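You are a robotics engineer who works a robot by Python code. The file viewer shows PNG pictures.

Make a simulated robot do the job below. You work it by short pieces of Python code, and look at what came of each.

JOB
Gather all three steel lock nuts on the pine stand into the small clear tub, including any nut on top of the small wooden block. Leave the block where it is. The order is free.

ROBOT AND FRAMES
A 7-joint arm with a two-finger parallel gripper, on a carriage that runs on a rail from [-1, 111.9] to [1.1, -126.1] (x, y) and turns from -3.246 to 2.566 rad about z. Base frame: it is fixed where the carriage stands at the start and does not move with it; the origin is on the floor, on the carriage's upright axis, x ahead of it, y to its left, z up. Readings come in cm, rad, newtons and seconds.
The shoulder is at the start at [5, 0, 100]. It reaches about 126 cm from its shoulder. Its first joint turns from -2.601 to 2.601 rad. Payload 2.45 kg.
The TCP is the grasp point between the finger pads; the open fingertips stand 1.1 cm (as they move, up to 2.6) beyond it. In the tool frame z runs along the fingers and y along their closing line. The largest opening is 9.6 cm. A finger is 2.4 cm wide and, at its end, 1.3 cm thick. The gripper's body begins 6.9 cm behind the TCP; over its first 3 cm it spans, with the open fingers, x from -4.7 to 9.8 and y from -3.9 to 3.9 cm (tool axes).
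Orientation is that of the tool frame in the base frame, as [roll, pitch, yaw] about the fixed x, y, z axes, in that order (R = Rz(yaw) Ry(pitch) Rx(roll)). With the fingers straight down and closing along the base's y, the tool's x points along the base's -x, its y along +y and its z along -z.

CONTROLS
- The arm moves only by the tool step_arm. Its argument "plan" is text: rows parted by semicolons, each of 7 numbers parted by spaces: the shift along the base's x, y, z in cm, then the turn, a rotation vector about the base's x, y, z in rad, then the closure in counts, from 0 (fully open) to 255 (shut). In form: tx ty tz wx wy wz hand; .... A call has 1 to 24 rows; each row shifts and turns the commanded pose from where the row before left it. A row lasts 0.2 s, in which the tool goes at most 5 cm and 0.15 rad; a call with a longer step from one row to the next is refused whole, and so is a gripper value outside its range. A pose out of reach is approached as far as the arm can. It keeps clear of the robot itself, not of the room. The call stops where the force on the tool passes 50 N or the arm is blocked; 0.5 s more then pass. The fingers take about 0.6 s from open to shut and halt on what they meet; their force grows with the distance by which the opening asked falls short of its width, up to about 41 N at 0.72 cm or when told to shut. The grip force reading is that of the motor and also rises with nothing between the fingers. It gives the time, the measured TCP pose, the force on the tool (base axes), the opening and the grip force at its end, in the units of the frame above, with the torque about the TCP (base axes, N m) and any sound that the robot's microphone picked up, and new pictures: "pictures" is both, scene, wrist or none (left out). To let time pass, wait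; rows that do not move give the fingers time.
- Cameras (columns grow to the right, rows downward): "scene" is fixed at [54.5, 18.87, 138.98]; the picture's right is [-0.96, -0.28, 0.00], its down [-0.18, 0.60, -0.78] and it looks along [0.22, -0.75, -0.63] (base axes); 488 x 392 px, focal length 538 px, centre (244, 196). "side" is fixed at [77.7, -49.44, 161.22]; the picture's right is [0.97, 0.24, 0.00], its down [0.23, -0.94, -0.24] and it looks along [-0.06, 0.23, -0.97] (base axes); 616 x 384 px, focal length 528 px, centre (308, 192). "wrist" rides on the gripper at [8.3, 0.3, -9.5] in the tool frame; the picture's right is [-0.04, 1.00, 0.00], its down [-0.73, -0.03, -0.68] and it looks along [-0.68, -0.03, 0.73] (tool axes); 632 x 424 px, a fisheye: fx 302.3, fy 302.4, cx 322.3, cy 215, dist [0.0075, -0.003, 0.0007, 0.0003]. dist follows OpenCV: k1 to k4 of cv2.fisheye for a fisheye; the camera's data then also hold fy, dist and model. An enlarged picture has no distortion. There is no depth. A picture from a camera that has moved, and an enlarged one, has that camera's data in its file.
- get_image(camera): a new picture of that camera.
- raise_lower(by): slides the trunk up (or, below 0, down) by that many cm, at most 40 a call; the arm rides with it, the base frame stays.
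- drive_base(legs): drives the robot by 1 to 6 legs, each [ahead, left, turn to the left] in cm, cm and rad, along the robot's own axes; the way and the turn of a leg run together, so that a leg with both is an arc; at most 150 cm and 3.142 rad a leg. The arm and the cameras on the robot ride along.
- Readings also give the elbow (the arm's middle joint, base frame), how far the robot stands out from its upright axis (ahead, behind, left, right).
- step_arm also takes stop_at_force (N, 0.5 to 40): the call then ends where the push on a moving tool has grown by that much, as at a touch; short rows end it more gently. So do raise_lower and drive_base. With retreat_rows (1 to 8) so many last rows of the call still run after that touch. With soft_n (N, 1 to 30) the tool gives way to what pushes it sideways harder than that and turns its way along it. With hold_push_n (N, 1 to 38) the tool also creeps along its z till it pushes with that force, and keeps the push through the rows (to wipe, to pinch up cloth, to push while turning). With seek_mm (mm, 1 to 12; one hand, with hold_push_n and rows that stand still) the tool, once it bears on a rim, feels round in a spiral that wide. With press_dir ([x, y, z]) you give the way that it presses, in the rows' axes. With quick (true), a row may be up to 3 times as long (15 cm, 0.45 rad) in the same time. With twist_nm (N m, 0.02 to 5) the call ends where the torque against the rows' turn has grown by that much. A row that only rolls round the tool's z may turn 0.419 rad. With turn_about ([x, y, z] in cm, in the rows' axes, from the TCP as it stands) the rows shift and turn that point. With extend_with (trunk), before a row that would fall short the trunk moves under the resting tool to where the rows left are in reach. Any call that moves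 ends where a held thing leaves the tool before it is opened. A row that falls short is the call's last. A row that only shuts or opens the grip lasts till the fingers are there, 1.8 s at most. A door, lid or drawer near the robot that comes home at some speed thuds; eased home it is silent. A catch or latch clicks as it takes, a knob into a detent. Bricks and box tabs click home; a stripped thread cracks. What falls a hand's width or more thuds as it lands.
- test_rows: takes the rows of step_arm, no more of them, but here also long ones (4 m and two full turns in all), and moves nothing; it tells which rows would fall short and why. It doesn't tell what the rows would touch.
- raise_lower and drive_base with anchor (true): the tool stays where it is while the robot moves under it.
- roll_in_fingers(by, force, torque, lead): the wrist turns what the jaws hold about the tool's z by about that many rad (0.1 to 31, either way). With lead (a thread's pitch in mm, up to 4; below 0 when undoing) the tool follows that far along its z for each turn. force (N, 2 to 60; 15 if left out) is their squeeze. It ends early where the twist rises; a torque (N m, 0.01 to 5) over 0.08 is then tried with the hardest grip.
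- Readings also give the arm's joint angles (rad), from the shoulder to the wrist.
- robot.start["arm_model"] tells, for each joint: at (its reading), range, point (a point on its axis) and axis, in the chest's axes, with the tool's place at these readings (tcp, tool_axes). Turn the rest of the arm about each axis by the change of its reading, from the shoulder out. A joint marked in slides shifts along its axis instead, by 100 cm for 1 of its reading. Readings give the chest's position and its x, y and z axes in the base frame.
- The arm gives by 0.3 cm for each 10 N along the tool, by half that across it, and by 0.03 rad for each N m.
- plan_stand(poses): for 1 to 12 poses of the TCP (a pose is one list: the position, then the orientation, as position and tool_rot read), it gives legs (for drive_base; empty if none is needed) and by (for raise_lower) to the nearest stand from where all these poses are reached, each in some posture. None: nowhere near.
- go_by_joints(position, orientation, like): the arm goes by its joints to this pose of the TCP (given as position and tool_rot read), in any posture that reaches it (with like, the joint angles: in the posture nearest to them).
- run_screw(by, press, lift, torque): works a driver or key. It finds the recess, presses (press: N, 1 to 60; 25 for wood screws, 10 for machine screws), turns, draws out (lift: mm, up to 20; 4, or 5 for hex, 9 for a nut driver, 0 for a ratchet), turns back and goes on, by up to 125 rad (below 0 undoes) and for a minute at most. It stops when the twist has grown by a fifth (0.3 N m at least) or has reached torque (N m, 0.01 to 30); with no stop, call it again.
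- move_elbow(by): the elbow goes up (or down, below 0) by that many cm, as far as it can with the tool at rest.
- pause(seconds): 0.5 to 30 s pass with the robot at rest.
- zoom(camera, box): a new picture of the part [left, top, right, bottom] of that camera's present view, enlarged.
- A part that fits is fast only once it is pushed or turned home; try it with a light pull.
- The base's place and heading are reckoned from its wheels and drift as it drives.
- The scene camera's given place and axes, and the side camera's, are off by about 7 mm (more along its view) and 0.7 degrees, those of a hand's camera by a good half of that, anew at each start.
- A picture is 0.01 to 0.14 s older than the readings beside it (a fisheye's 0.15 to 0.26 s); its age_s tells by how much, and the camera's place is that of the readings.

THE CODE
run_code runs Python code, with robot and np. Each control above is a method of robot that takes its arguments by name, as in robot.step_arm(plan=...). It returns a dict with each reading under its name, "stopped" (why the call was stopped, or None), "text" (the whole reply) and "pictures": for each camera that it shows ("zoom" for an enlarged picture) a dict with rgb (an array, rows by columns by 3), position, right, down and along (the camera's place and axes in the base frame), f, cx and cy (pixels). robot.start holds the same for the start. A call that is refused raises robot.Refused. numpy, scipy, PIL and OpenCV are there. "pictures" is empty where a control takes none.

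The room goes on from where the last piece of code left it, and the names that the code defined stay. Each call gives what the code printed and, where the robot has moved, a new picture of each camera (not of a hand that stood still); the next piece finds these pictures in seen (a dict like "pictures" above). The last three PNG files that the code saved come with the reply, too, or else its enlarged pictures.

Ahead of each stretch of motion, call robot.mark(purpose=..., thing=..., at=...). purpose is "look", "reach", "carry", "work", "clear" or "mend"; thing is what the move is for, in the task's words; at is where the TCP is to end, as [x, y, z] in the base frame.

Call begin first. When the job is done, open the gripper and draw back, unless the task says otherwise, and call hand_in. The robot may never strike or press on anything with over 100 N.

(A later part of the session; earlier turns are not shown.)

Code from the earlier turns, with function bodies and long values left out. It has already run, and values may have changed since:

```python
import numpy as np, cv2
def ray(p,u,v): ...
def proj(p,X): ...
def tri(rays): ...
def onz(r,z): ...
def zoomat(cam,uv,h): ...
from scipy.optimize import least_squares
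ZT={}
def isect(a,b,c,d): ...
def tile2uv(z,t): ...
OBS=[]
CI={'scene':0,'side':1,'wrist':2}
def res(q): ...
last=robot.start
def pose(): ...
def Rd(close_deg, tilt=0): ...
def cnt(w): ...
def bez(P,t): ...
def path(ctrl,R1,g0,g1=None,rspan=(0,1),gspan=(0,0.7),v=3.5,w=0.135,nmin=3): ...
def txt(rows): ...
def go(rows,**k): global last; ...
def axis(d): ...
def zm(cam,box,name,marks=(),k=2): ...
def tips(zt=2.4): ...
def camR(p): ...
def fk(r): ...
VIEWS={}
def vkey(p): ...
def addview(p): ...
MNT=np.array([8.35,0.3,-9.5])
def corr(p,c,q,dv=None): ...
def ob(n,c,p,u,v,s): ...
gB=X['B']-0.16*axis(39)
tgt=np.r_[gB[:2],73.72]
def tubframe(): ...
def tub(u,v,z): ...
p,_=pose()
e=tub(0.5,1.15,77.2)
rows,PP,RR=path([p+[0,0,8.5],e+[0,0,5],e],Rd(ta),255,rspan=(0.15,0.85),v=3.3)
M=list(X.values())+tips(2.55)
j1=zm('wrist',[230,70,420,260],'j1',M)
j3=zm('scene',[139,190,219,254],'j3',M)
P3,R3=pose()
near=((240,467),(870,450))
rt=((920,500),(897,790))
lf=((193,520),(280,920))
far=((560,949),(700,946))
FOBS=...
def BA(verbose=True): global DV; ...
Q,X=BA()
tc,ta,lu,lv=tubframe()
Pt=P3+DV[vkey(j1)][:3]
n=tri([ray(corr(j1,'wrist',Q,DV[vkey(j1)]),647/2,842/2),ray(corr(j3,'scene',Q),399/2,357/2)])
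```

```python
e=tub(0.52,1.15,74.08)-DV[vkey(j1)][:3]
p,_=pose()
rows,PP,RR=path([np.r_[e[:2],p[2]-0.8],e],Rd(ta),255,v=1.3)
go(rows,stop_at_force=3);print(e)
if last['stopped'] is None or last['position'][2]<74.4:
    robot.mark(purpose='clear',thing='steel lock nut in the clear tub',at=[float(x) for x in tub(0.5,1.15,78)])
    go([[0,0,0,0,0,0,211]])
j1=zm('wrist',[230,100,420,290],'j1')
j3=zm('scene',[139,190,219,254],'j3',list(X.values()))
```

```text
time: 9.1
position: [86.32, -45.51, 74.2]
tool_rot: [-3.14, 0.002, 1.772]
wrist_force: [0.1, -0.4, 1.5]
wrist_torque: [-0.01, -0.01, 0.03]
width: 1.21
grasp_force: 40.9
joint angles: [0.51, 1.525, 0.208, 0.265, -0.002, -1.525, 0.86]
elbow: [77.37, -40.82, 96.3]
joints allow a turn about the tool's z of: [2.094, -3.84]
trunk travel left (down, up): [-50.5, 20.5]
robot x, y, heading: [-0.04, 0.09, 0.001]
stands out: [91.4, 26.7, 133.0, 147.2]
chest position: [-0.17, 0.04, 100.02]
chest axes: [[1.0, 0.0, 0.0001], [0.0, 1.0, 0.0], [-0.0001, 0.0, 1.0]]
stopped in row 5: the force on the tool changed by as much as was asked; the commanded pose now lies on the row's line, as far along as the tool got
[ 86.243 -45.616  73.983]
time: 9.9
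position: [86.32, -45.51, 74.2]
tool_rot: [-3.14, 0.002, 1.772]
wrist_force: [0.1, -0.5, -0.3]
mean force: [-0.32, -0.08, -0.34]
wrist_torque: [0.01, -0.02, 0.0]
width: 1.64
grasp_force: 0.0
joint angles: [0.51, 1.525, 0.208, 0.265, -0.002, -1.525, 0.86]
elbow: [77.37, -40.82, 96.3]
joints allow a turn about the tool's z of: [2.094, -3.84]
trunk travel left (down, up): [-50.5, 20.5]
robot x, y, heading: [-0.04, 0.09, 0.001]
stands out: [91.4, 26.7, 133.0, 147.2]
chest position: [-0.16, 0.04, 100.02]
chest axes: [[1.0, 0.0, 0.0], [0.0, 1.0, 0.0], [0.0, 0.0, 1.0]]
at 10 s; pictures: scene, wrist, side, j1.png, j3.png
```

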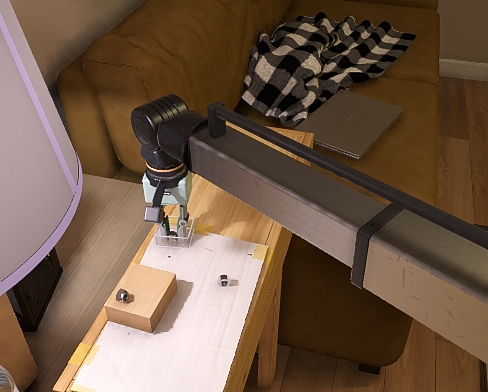

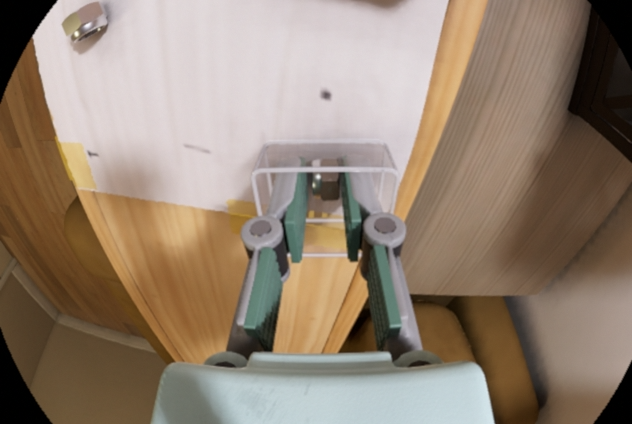

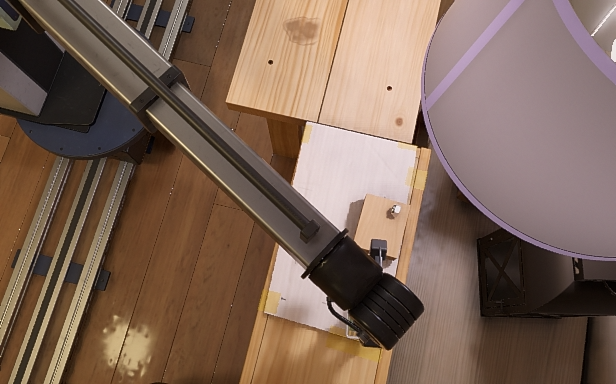

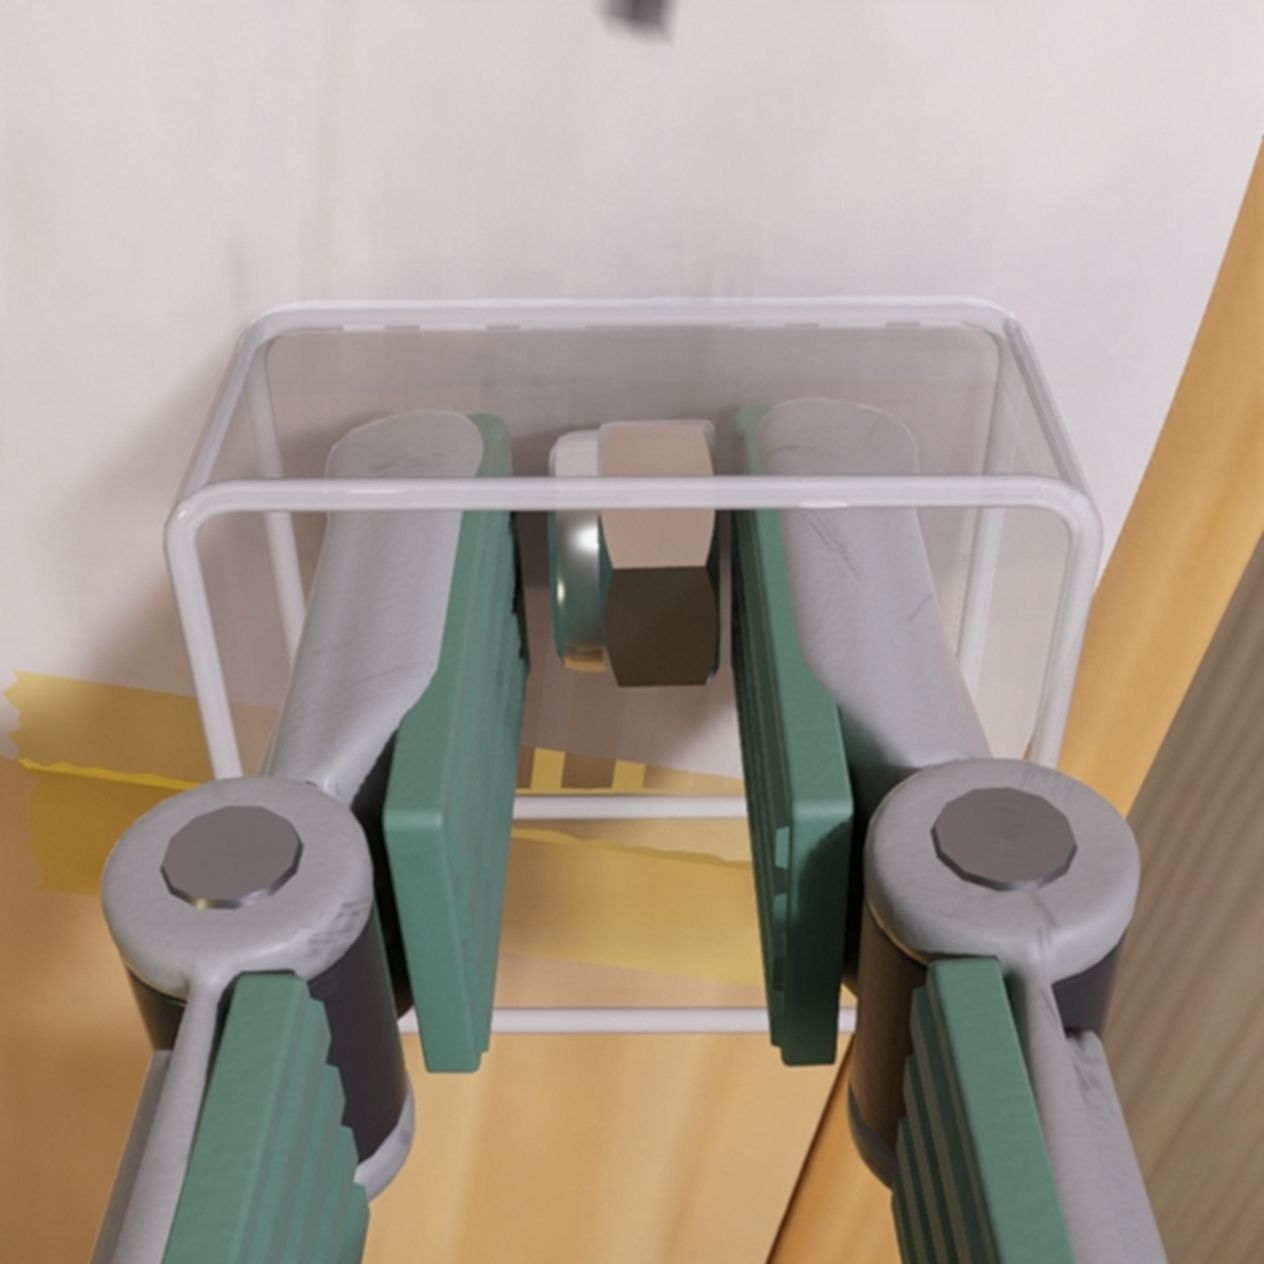

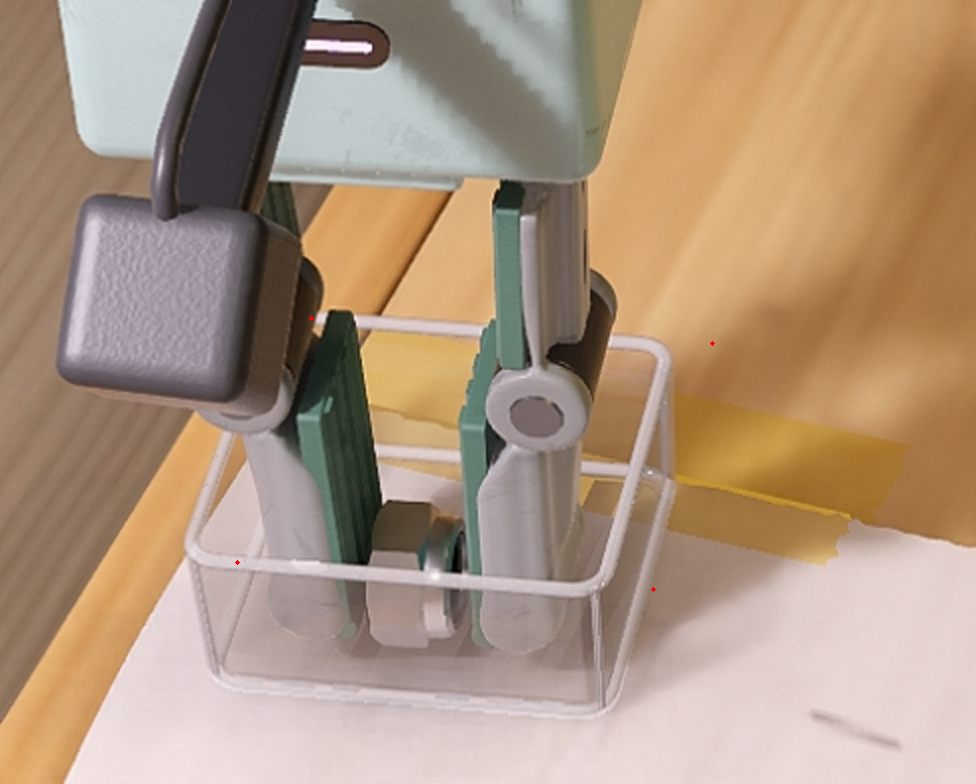

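```python
def lampd(p):
    dr=np.hypot(p[0]-104.2,p[1]+14.2)-20.5;dz=100.0-p[2]
    return np.hypot(max(dr,0),max(dz,0)) if (dr>0 or dz>0) else max(dr,dz)
def clear(PP,RR):
    out=[]
    for P,R in zip(PP,RR):
        out.append([lampd(P+R.apply(c))-r for c,r in[([0,0,-21.7],6.9),([0,0,-14],5.0),([0,0,-10],6.2),([9,0.3,-10.5],2.6),([5,0,-13.5],1.5)]])
    return np.array(out)
RC=Rd(-3,28);zc=RC.apply([0,0,1]);cC=X['C']-0.16*axis(-3)-[0,0,0.95]
gC=cC+(0.17-2.58)*zc;preC=gC-3.0*zc
p,_=pose()
rows,PP,RR=path([p+[0,0,4],p+[0,0,7],p+[0,0,8],preC-3*zc-[0,2,0],preC],RC,211,cnt(3.0),rspan=(0.25,0.9),gspan=(0.35,0.8),v=3.0,w=0.125)
print(gC,preC,len(rows));print(np.c_[PP,clear(PP,RR),[P[2]+R.apply([0,0,2.6])[2] for P,R in zip(PP,RR)]]);print(clear([gC],[RC]));print(robot.test_rows(plan=txt(rows))['text'])
```

```text
[ 87.203 -29.033  77.482] [ 87.13  -30.439  80.131] 10
[[ 86.32  -45.51   74.2     9.133  14.496  15.955  15.228  15.643  71.6  ]
 [ 86.32  -45.51   75.229   8.901  13.891  15.233  14.352  14.919  72.629]
 [ 86.324 -45.448  77.543   8.563  12.626  13.665  12.423  13.383  74.943]
 [ 86.37  -44.71   79.928   9.125  11.753  12.199   9.973  11.912  77.333]
 [ 86.458 -43.258  81.02    9.786  11.401  11.341   8.23   11.091  78.458]
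 [ 86.586 -41.098  81.605   9.83   10.691  10.287   6.613  10.106  79.103]
 [ 86.748 -38.31   81.801   9.125   9.517   8.986   5.017   8.787  79.379]
 [ 86.903 -35.49   81.648   7.902   8.215   7.806   3.801   7.433  79.298]
 [ 87.043 -32.713  81.139   6.302   6.994   6.95    3.235   6.254  78.843]
 [ 87.112 -31.036  80.508   4.854   6.232   6.63    3.502   5.691  78.213]
 [ 87.13  -30.439  80.131   4.364   6.112   6.695   3.817   5.681  77.835]]
[[3.686 7.359 8.569 6.422 7.438]]
every row is in reach
at 10 s; pictures: scene, wrist, side
```

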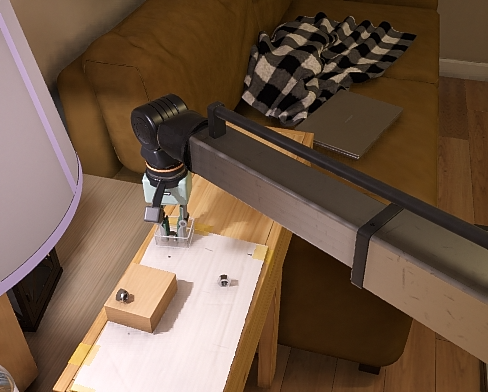

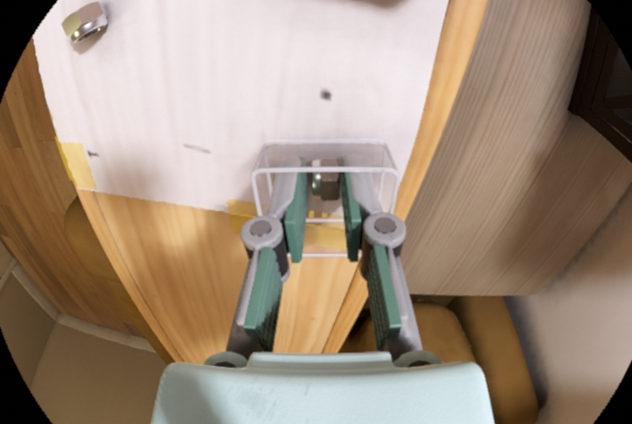

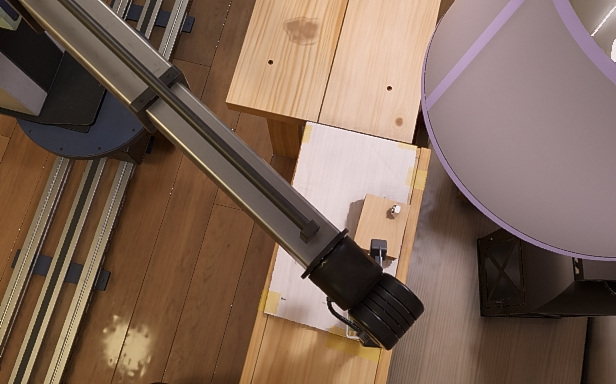

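```python
rows,PP,RR=path([p+[0,0,4],p+[0,0,7],p+[0,0,8],preC-2.5*zc-[0,2,0],preC],RC,211,cnt(3.0),rspan=(0.25,0.9),gspan=(0.42,0.43),v=3.0,w=0.125)
print([r[6] for r in rows])
robot.mark(purpose='reach',thing='steel lock nut on the wooden block',at=[float(x) for x in gC])
go(rows);print(preC)
M=list(X.values())+tips(2.48)
k1=zm('wrist',[250,95,400,245],'k1',M)
k2=zm('side',[330,140,490,290],'k2',M)
k3=zm('scene',[80,240,180,320],'k3',M)
```

```text
[211, 211, 211, 175, 175, 175, 175, 175, 175, 175]
time: 12.5
position: [87.08, -30.51, 80.11]
tool_rot: [-3.14, -0.488, 1.513]
wrist_force: [-0.2, 0.2, 0.5]
wrist_torque: [0.03, -0.03, -0.01]
width: 2.99
grasp_force: 0.1
joint angles: [0.463, 1.564, 0.199, 0.251, 0.452, -1.752, 1.204]
elbow: [77.49, -36.2, 99.62]
joints allow a turn about the tool's z of: [1.745, -4.189]
trunk travel left (down, up): [-50.5, 20.5]
robot x, y, heading: [-0.04, 0.09, 0.001]
stands out: [91.5, 26.7, 133.0, 147.2]
chest position: [-0.16, 0.04, 100.03]
chest axes: [[1.0, 0.0, 0.0], [0.0, 1.0, 0.0], [0.0, 0.0, 1.0]]
[ 87.13  -30.439  80.131]
at 12 s; pictures: scene, wrist, side, k1.png, k2.png, k3.png
```

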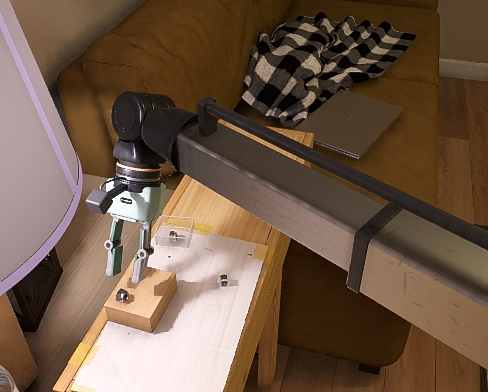

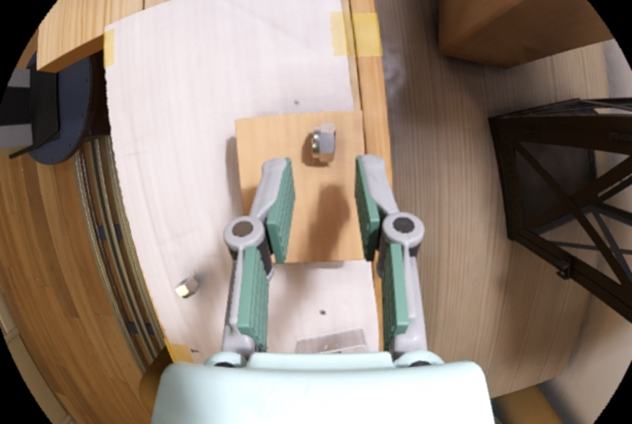

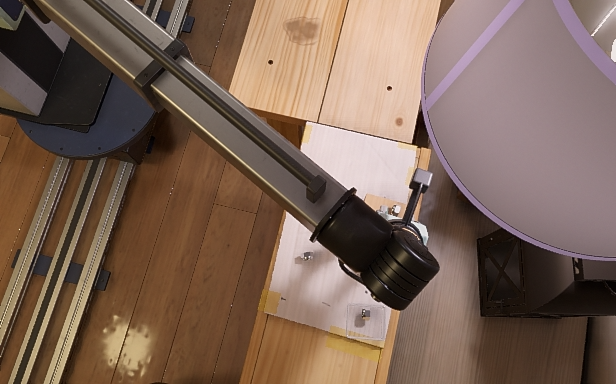

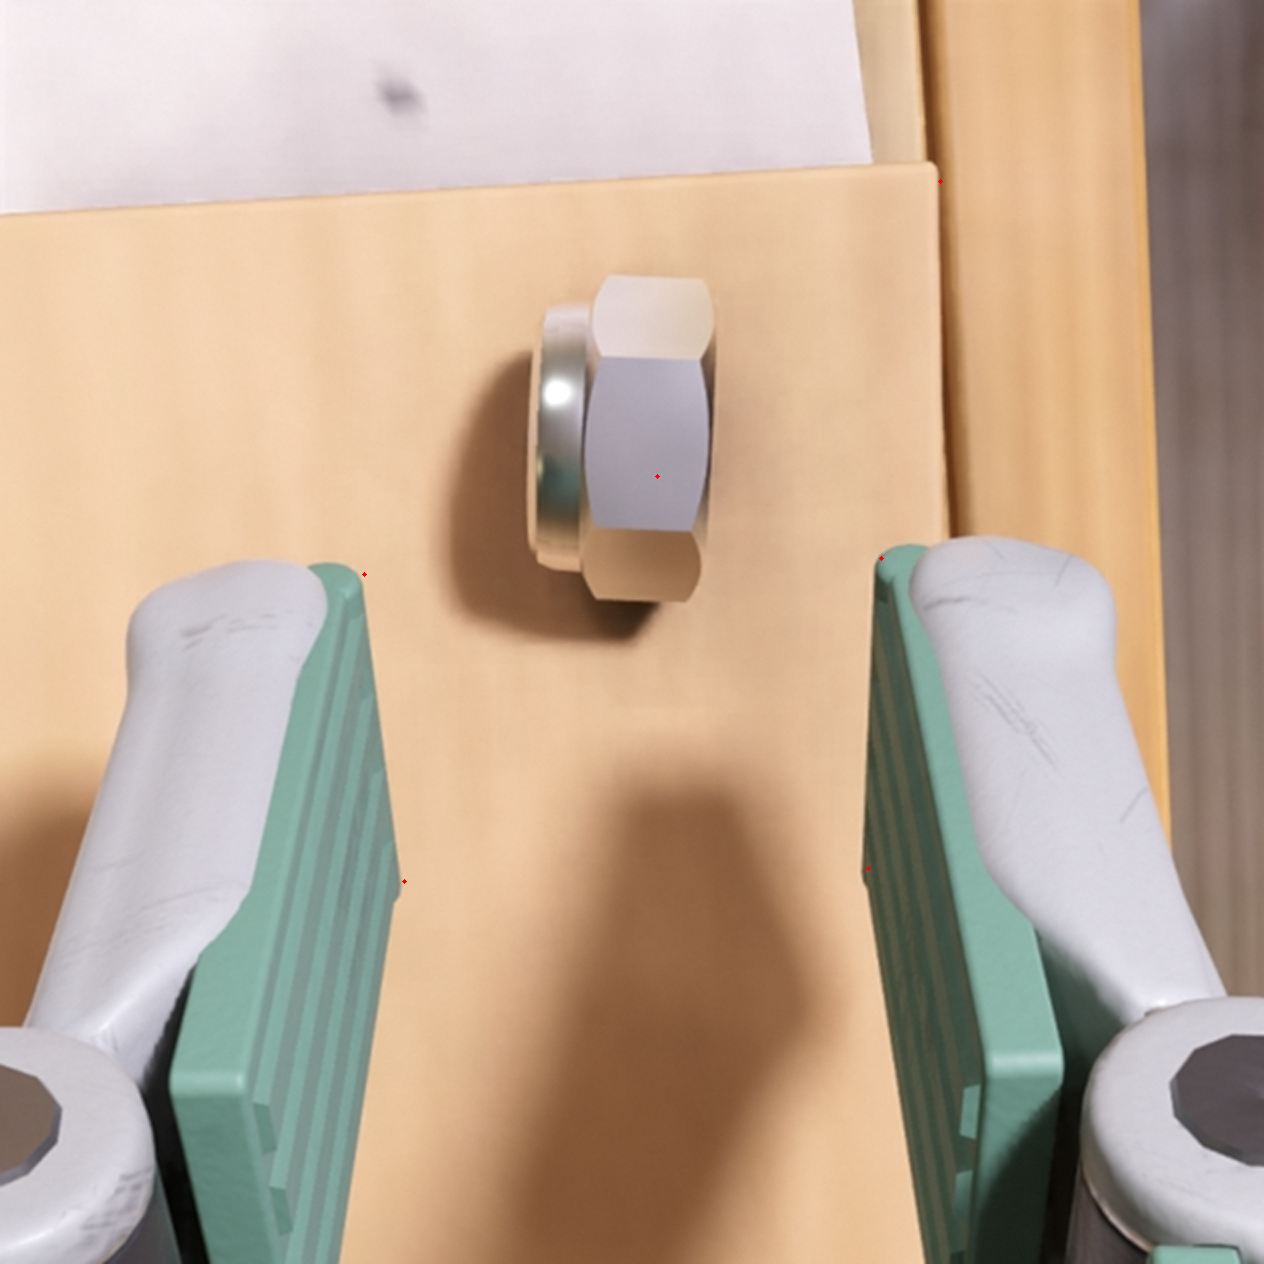

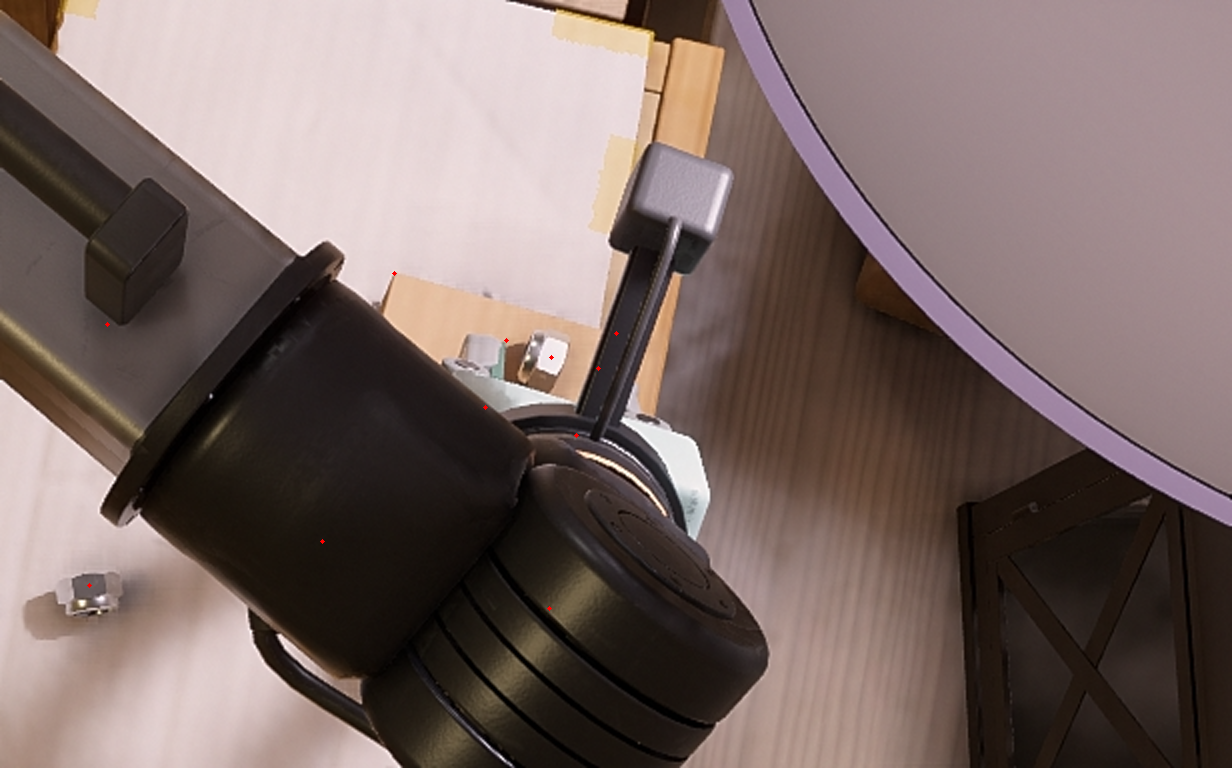

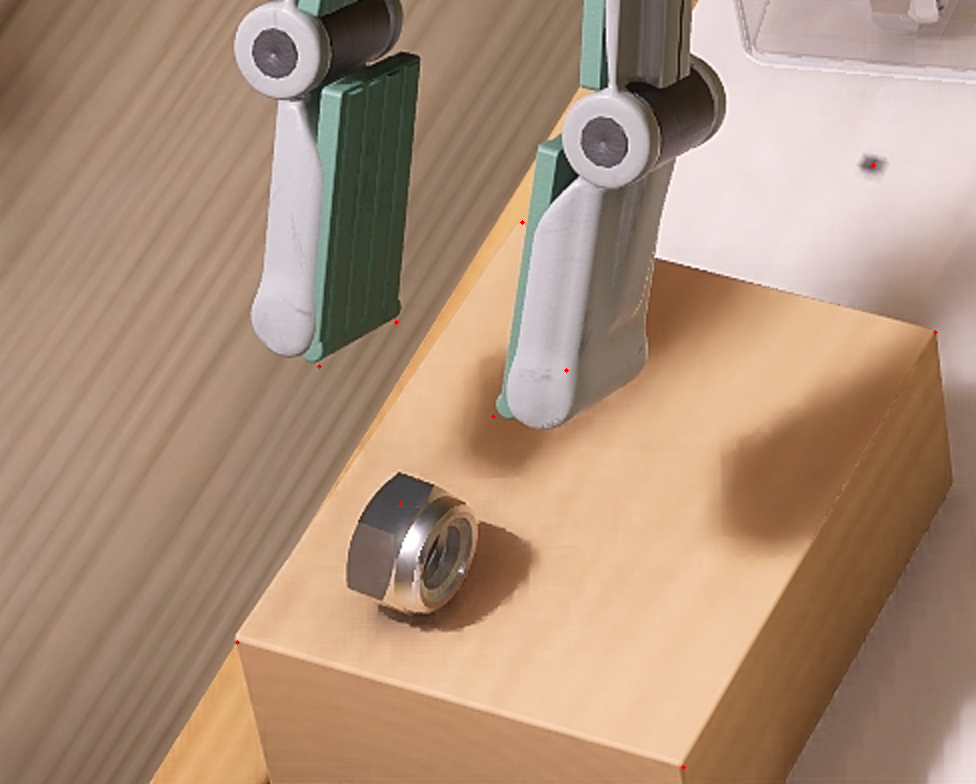

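```python
P4,R4=pose()
ob('C','wrist',k1,647,443,0.001);ob('blk3','wrist',k1,937,161,0.002)
ob('blk3','scene',k3,235,636,0.0005);ob('blk2','scene',k3,682,767,0.0005);ob('blk1','scene',k3,936,332,0.0005)
FOBS+=[('scene',k3,np.array([321,361])/2,P4,R4,1,1.495,1),('scene',k3,np.array([400,315])/2,P4,R4,-1,1.495,1),('scene',k3,np.array([496,415])/2,P4,R4,1,-1.495,1)]
Q,X=BA()
t2=zm('side',[335,292,395,352],'t2');t3=zm('scene',[147,203,203,259],'t3')
```

```text
rms 0.6174271604632948 max 2.312245778520602 118
[[-0.033 -0.02   0.579 -0.007 -0.    -0.003]
 [-0.045 -0.332 -0.515  0.002 -0.002 -0.004]
 [ 0.001 -0.176 -0.034  0.001 -0.005 -0.002]] [1.185 0.894 2.422 2.563]
[ 65.99 -38.04  96.8 ] [-0.03   0.029 -0.09  -0.     0.    -0.001] [-0.11   0.102 -0.119]
[ 72.99 -29.41  77.79] [-0.041 -0.018  0.026 -0.     0.    -0.001] [-0.063 -0.012  0.064]
[ 86.34 -45.79  77.31] [-0.009  0.067  0.112 -0.     0.     0.001] [ 0.024 -0.053  0.047]
[ 87.08 -30.51  80.11] [-0.017 -0.092 -0.001 -0.    -0.     0.   ] [-0.053 -0.068  0.114]
A [ 74.555 -38.1    72.645] [0.049 0.056 0.095]
B [ 72.992 -29.376  72.659] [0.047 0.051 0.095]
C [ 87.364 -27.808  76.445] [0.051 0.052 0.096]
T0 [ 88.376 -43.499  73.37 ] [0.055 0.063 0.104]
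T1 [ 89.464 -48.757  73.328] [0.061 0.074 0.107]
T2 [ 83.506 -49.985  73.274] [0.054 0.071 0.103]
T3 [ 82.445 -44.688  73.328] [0.05  0.06  0.099]
blk1 [ 81.622 -35.111  74.458] [0.053 0.059 0.093]
blk2 [ 81.965 -25.802  74.454] [0.058 0.054 0.095]
blk3 [ 89.565 -26.059  74.51 ] [0.06  0.057 0.095]
blk4 [ 89.216 -35.456  74.453] [0.08  0.073 0.102]
dot [ 85.817 -41.733  70.643] [0.052 0.059 0.108]
tee [ 72.42  -46.205  70.626] [0.06  0.077 0.109]
at 12 s; pictures: t2.png, t3.png
```

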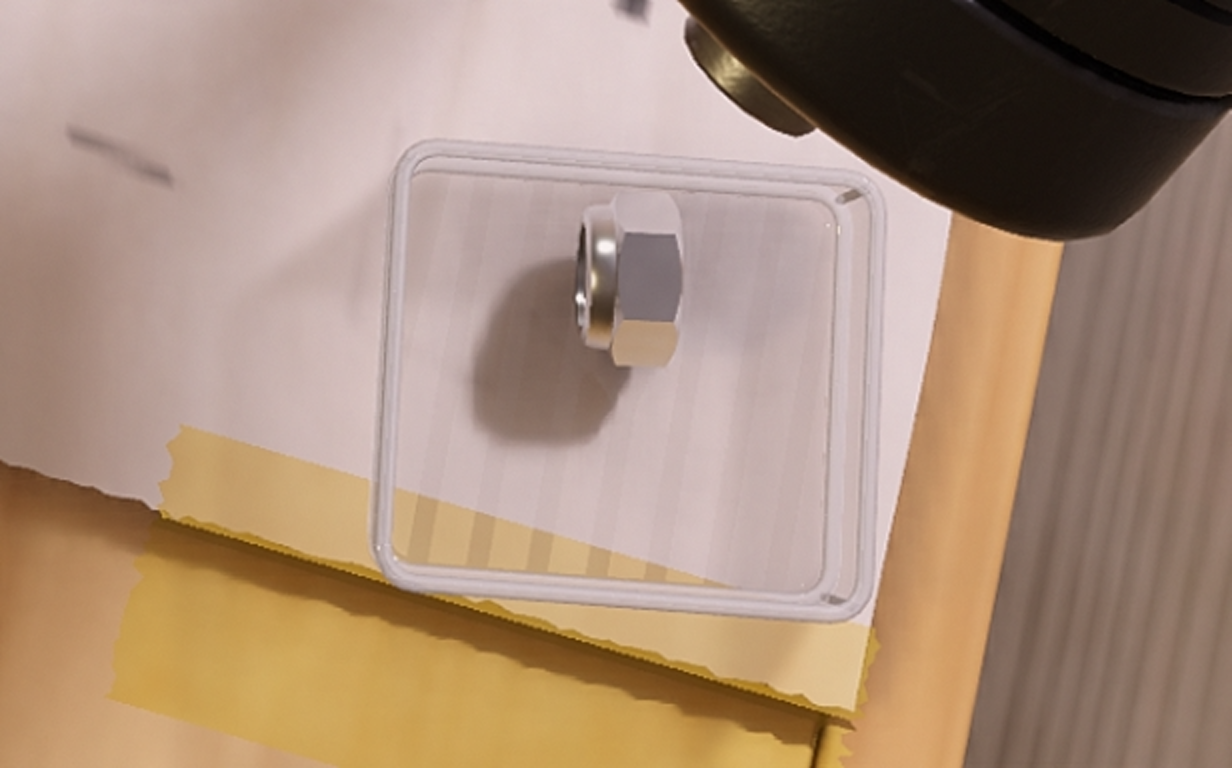

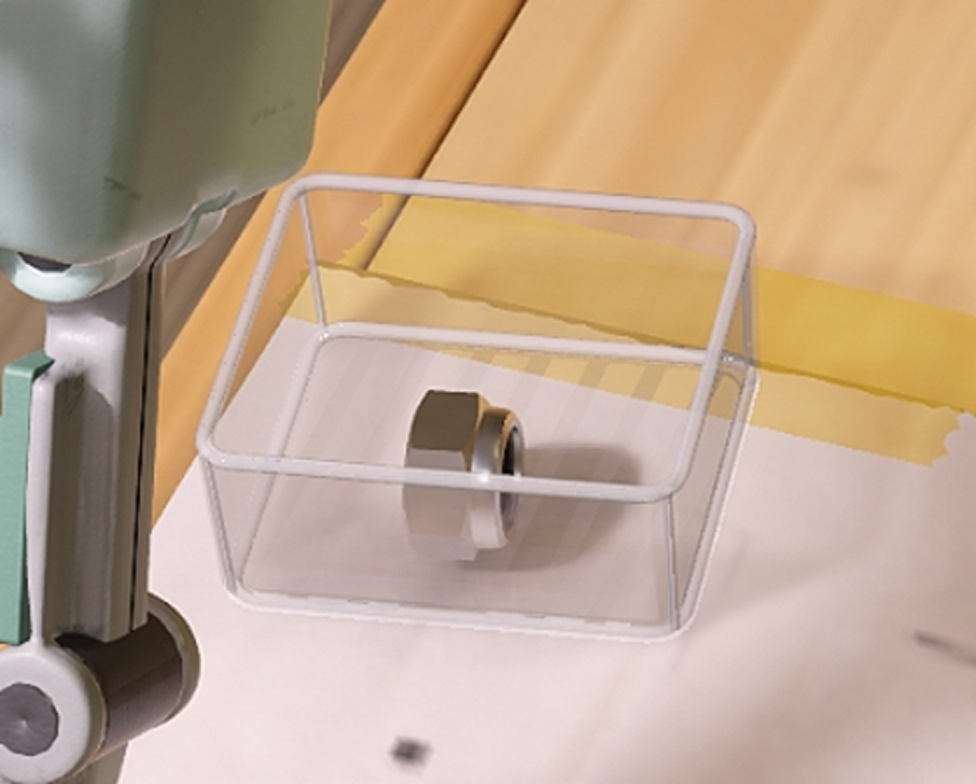

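```python
def newtub(Ls,ps,Lc,pc):
    T=[]
    for i in range(4):
        x,e=tri([ray(corr(ps,'side',Q),*(isect(*Ls[i],*Ls[(i+1)%4])/2)),ray(corr(pc,'scene',Q),*(isect(*Lc[i],*Lc[(i+1)%4])/2))]);T.append(x);print(x,e)
    c=np.mean(T,0);u=(T[0]+T[1]-T[2]-T[3])/2;v=(T[0]+T[3]-T[1]-T[2])/2
    return T,c,(np.degrees(np.arctan2(u[1],u[0]))+np.degrees(np.arctan2(v[1],v[0]))-90)/2
TT,tc,ta=newtub([((450,148),(840,176)),((879,220),(867,570)),((430,588),(820,613)),((401,190),(382,540))],t2,
 [((240,462),(640,494)),((211,425),(282,205)),((330,181),(710,209)),((743,245),(688,465))],t3)
nB=tri([ray(corr(t2,'side',Q),650/2,277/2),ray(corr(t3,'scene',Q),446/2,420/2)])[0]
print(tc,ta,nB,(nB-tc)@axis(ta),(nB-tc)@axis(ta+90))
RC=Rd(-5,28);zc=RC.apply([0,0,1]);cC=X['C']-0.16*axis(-5)-[0,0,0.96]
gC=cC+(0.17-2.57)*zc-DV[vkey(k1)][:3]
rows,PP,RR=path([gC],RC,175,v=1.4)
rows+=[[0,0,0,0,0,0,175],[0,0,0,0,0,0,255]]
robot.mark(purpose='reach',thing='steel lock nut on the wooden block',at=[float(x) for x in gC])
go(rows);print(gC)
l1=zm('wrist',[250,95,400,245],'l1',[X['C']])
l3=zm('scene',[90,255,170,319],'l3',list(X.values()))
```

```text
[ 89.112 -43.336  73.354] [0.03417720723018533, 0.034177207230167865]
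[ 90.099 -48.64   73.328] [0.018357506310858543, 0.01835750631082848]
[ 84.077 -49.752  73.303] [0.02712193591476432, 0.027121935914764084]
[ 83.088 -44.395  73.349] [0.03589895830067831, 0.0358989583006893]
[ 86.594 -46.53   73.333] 10.358072692947658 [ 86.571 -45.221  73.   ] 0.21252113069705358 1.292060404502367
time: 14.5
position: [87.06, -28.91, 77.33]
tool_rot: [-3.14, -0.49, 1.484]
wrist_force: [-0.1, 0.2, 1.3]
mean force: [0.18, 0.0, 0.24]
wrist_torque: [0.01, 0.0, -0.02]
width: 1.26
grasp_force: 41.1
joint angles: [0.447, 1.532, 0.194, 0.248, 0.459, -1.707, 1.232]
elbow: [77.22, -34.74, 96.84]
joints allow a turn about the tool's z of: [1.745, -4.189]
trunk travel left (down, up): [-50.5, 20.5]
robot x, y, heading: [-0.04, 0.09, 0.001]
stands out: [91.4, 26.7, 133.0, 147.2]
chest position: [-0.16, 0.04, 100.03]
chest axes: [[1.0, 0.0, 0.0], [0.0, 1.0, 0.0], [0.0, 0.0, 1.0]]
[ 87.124 -28.824  77.604]
at 15 s; pictures: scene, wrist, side, l1.png, l3.png
```

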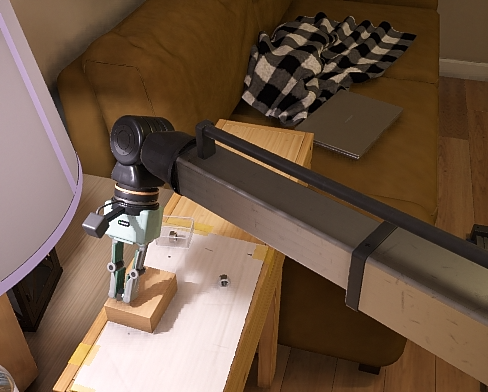

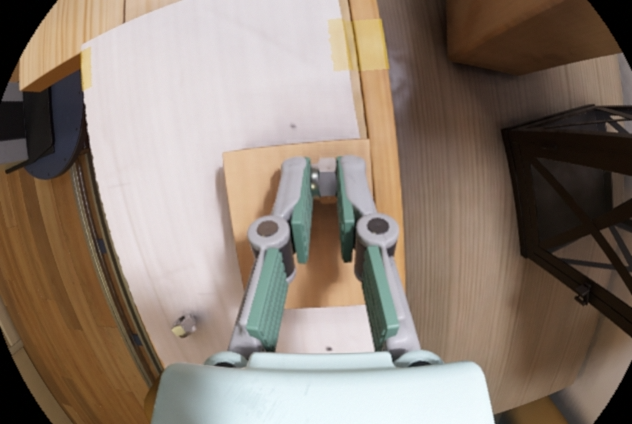

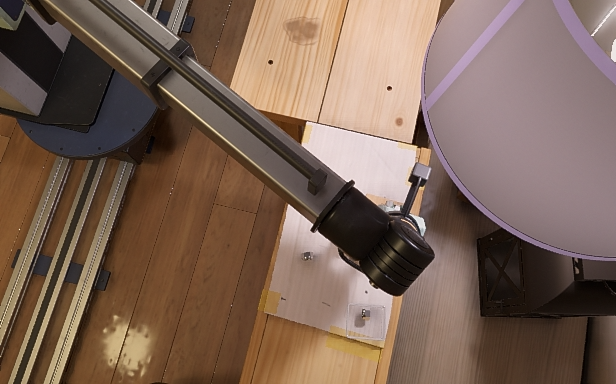

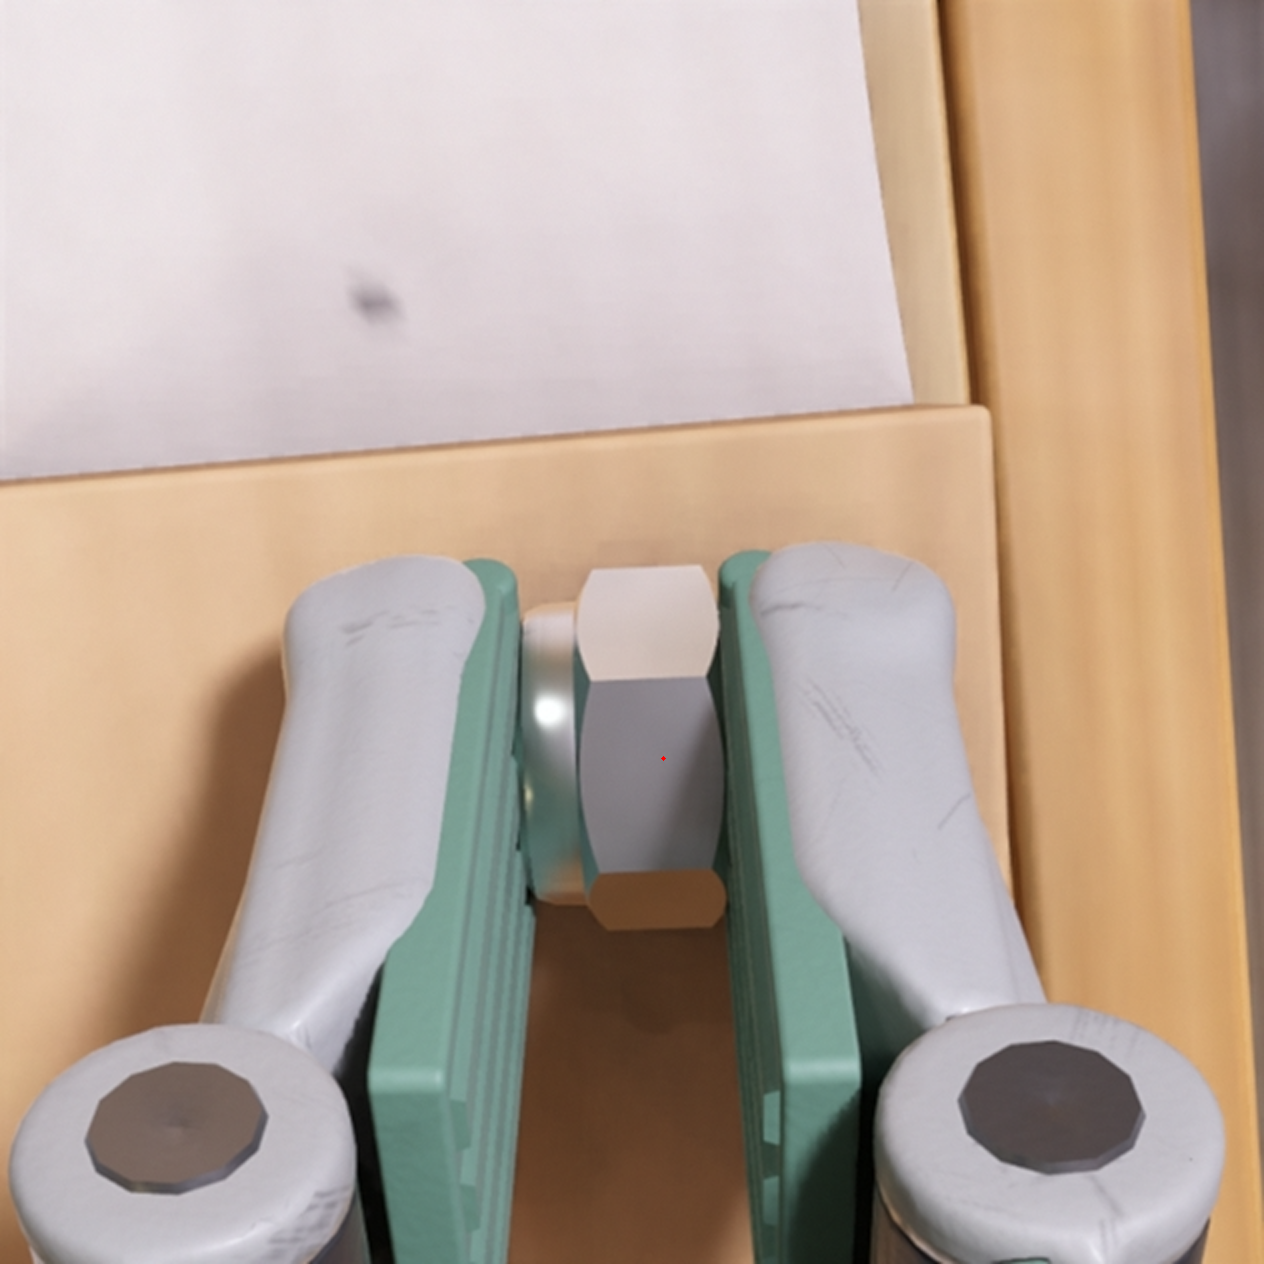

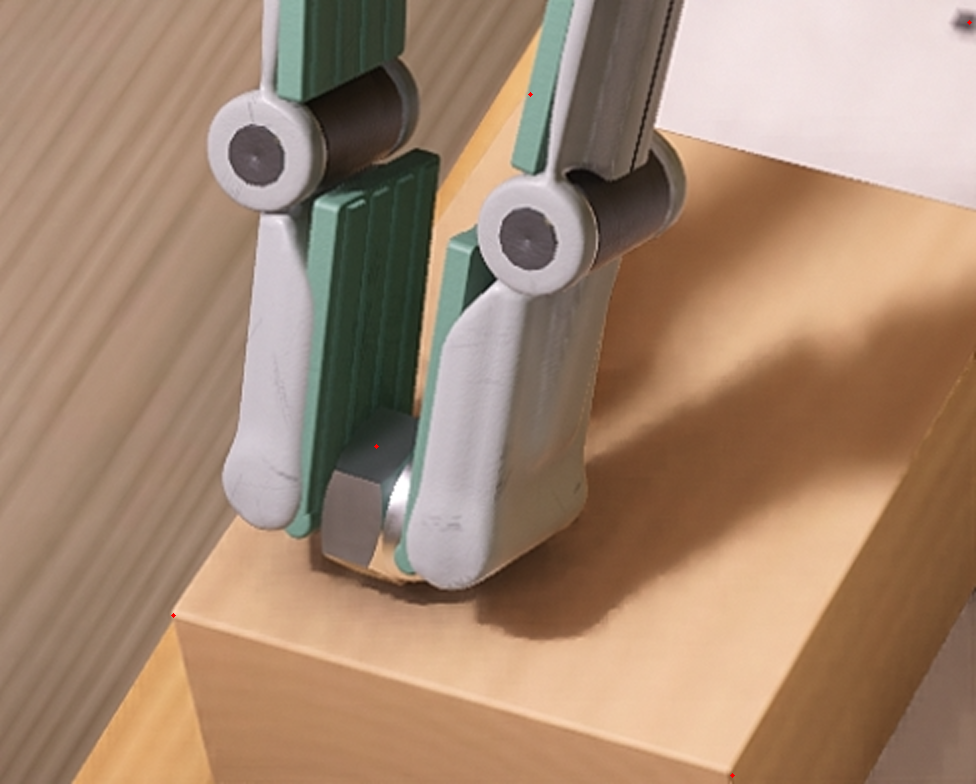

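```python
p,_=pose();e=tub(0,-1.15,77.65)
rows,PP,RR=path([p-4.5*zc,e+[0,2,4.5],e],Rd(ta),255,rspan=(0.2,0.95),v=3.0,w=0.125)
cl=clear(PP,RR);print(np.c_[PP,cl.min(1),[P+R.apply([0,0,2.4]) for P,R in zip(PP,RR)]])
assert cl.min()>3
robot.mark(purpose='carry',thing='steel lock nut from the block into the clear tub',at=[float(x) for x in tub(0,-1.15,74.5)])
go(rows);print(e)
M=TT+[X['dot'],nB]+tips(2.56)
m1=zm('wrist',[230,50,420,240],'m1',M)
m3=zm('scene',[139,190,219,254],'m3',M)
```

```text
[[ 87.06  -28.91   77.33    3.9    87.154 -27.784  75.212]
 [ 87.021 -29.567  78.154   4.199  87.115 -28.442  76.037]
 [ 86.959 -31.602  79.374   4.696  87.052 -30.481  77.254]
 [ 86.909 -34.391  80.206   4.57   86.972 -33.409  78.017]
 [ 86.872 -37.277  80.609   5.265  86.905 -36.479  78.345]
 [ 86.844 -40.189  80.661   6.568  86.853 -39.606  78.333]
 [ 86.822 -43.082  80.325   8.381  86.818 -42.731  77.951]
 [ 86.807 -45.838  79.406   9.642  86.802 -45.718  77.009]
 [ 86.801 -47.282  78.27    9.979  86.801 -47.282  75.87 ]
 [ 86.801 -47.662  77.65   10.327  86.801 -47.662  75.25 ]]
time: 16.7
position: [86.83, -47.5, 78.08]
tool_rot: [3.137, 0.0, 1.752]
wrist_force: [0.1, 0.2, -0.5]
wrist_torque: [-0.03, 0.02, -0.02]
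width: 1.26
grasp_force: 41.1
joint angles: [0.527, 1.567, 0.218, 0.267, 0.002, -1.564, 0.862]
elbow: [77.93, -42.67, 99.91]
joints allow a turn about the tool's z of: [2.094, -3.84]
trunk travel left (down, up): [-50.5, 20.5]
robot x, y, heading: [-0.04, 0.09, 0.001]
stands out: [91.8, 26.7, 133.0, 147.2]
chest position: [-0.16, 0.04, 100.03]
chest axes: [[1.0, 0.0, 0.0], [0.0, 1.0, 0.0], [0.0, 0.0, 1.0]]
[ 86.801 -47.662  77.65 ]
at 17 s; pictures: scene, wrist, side, m1.png, m3.png
```

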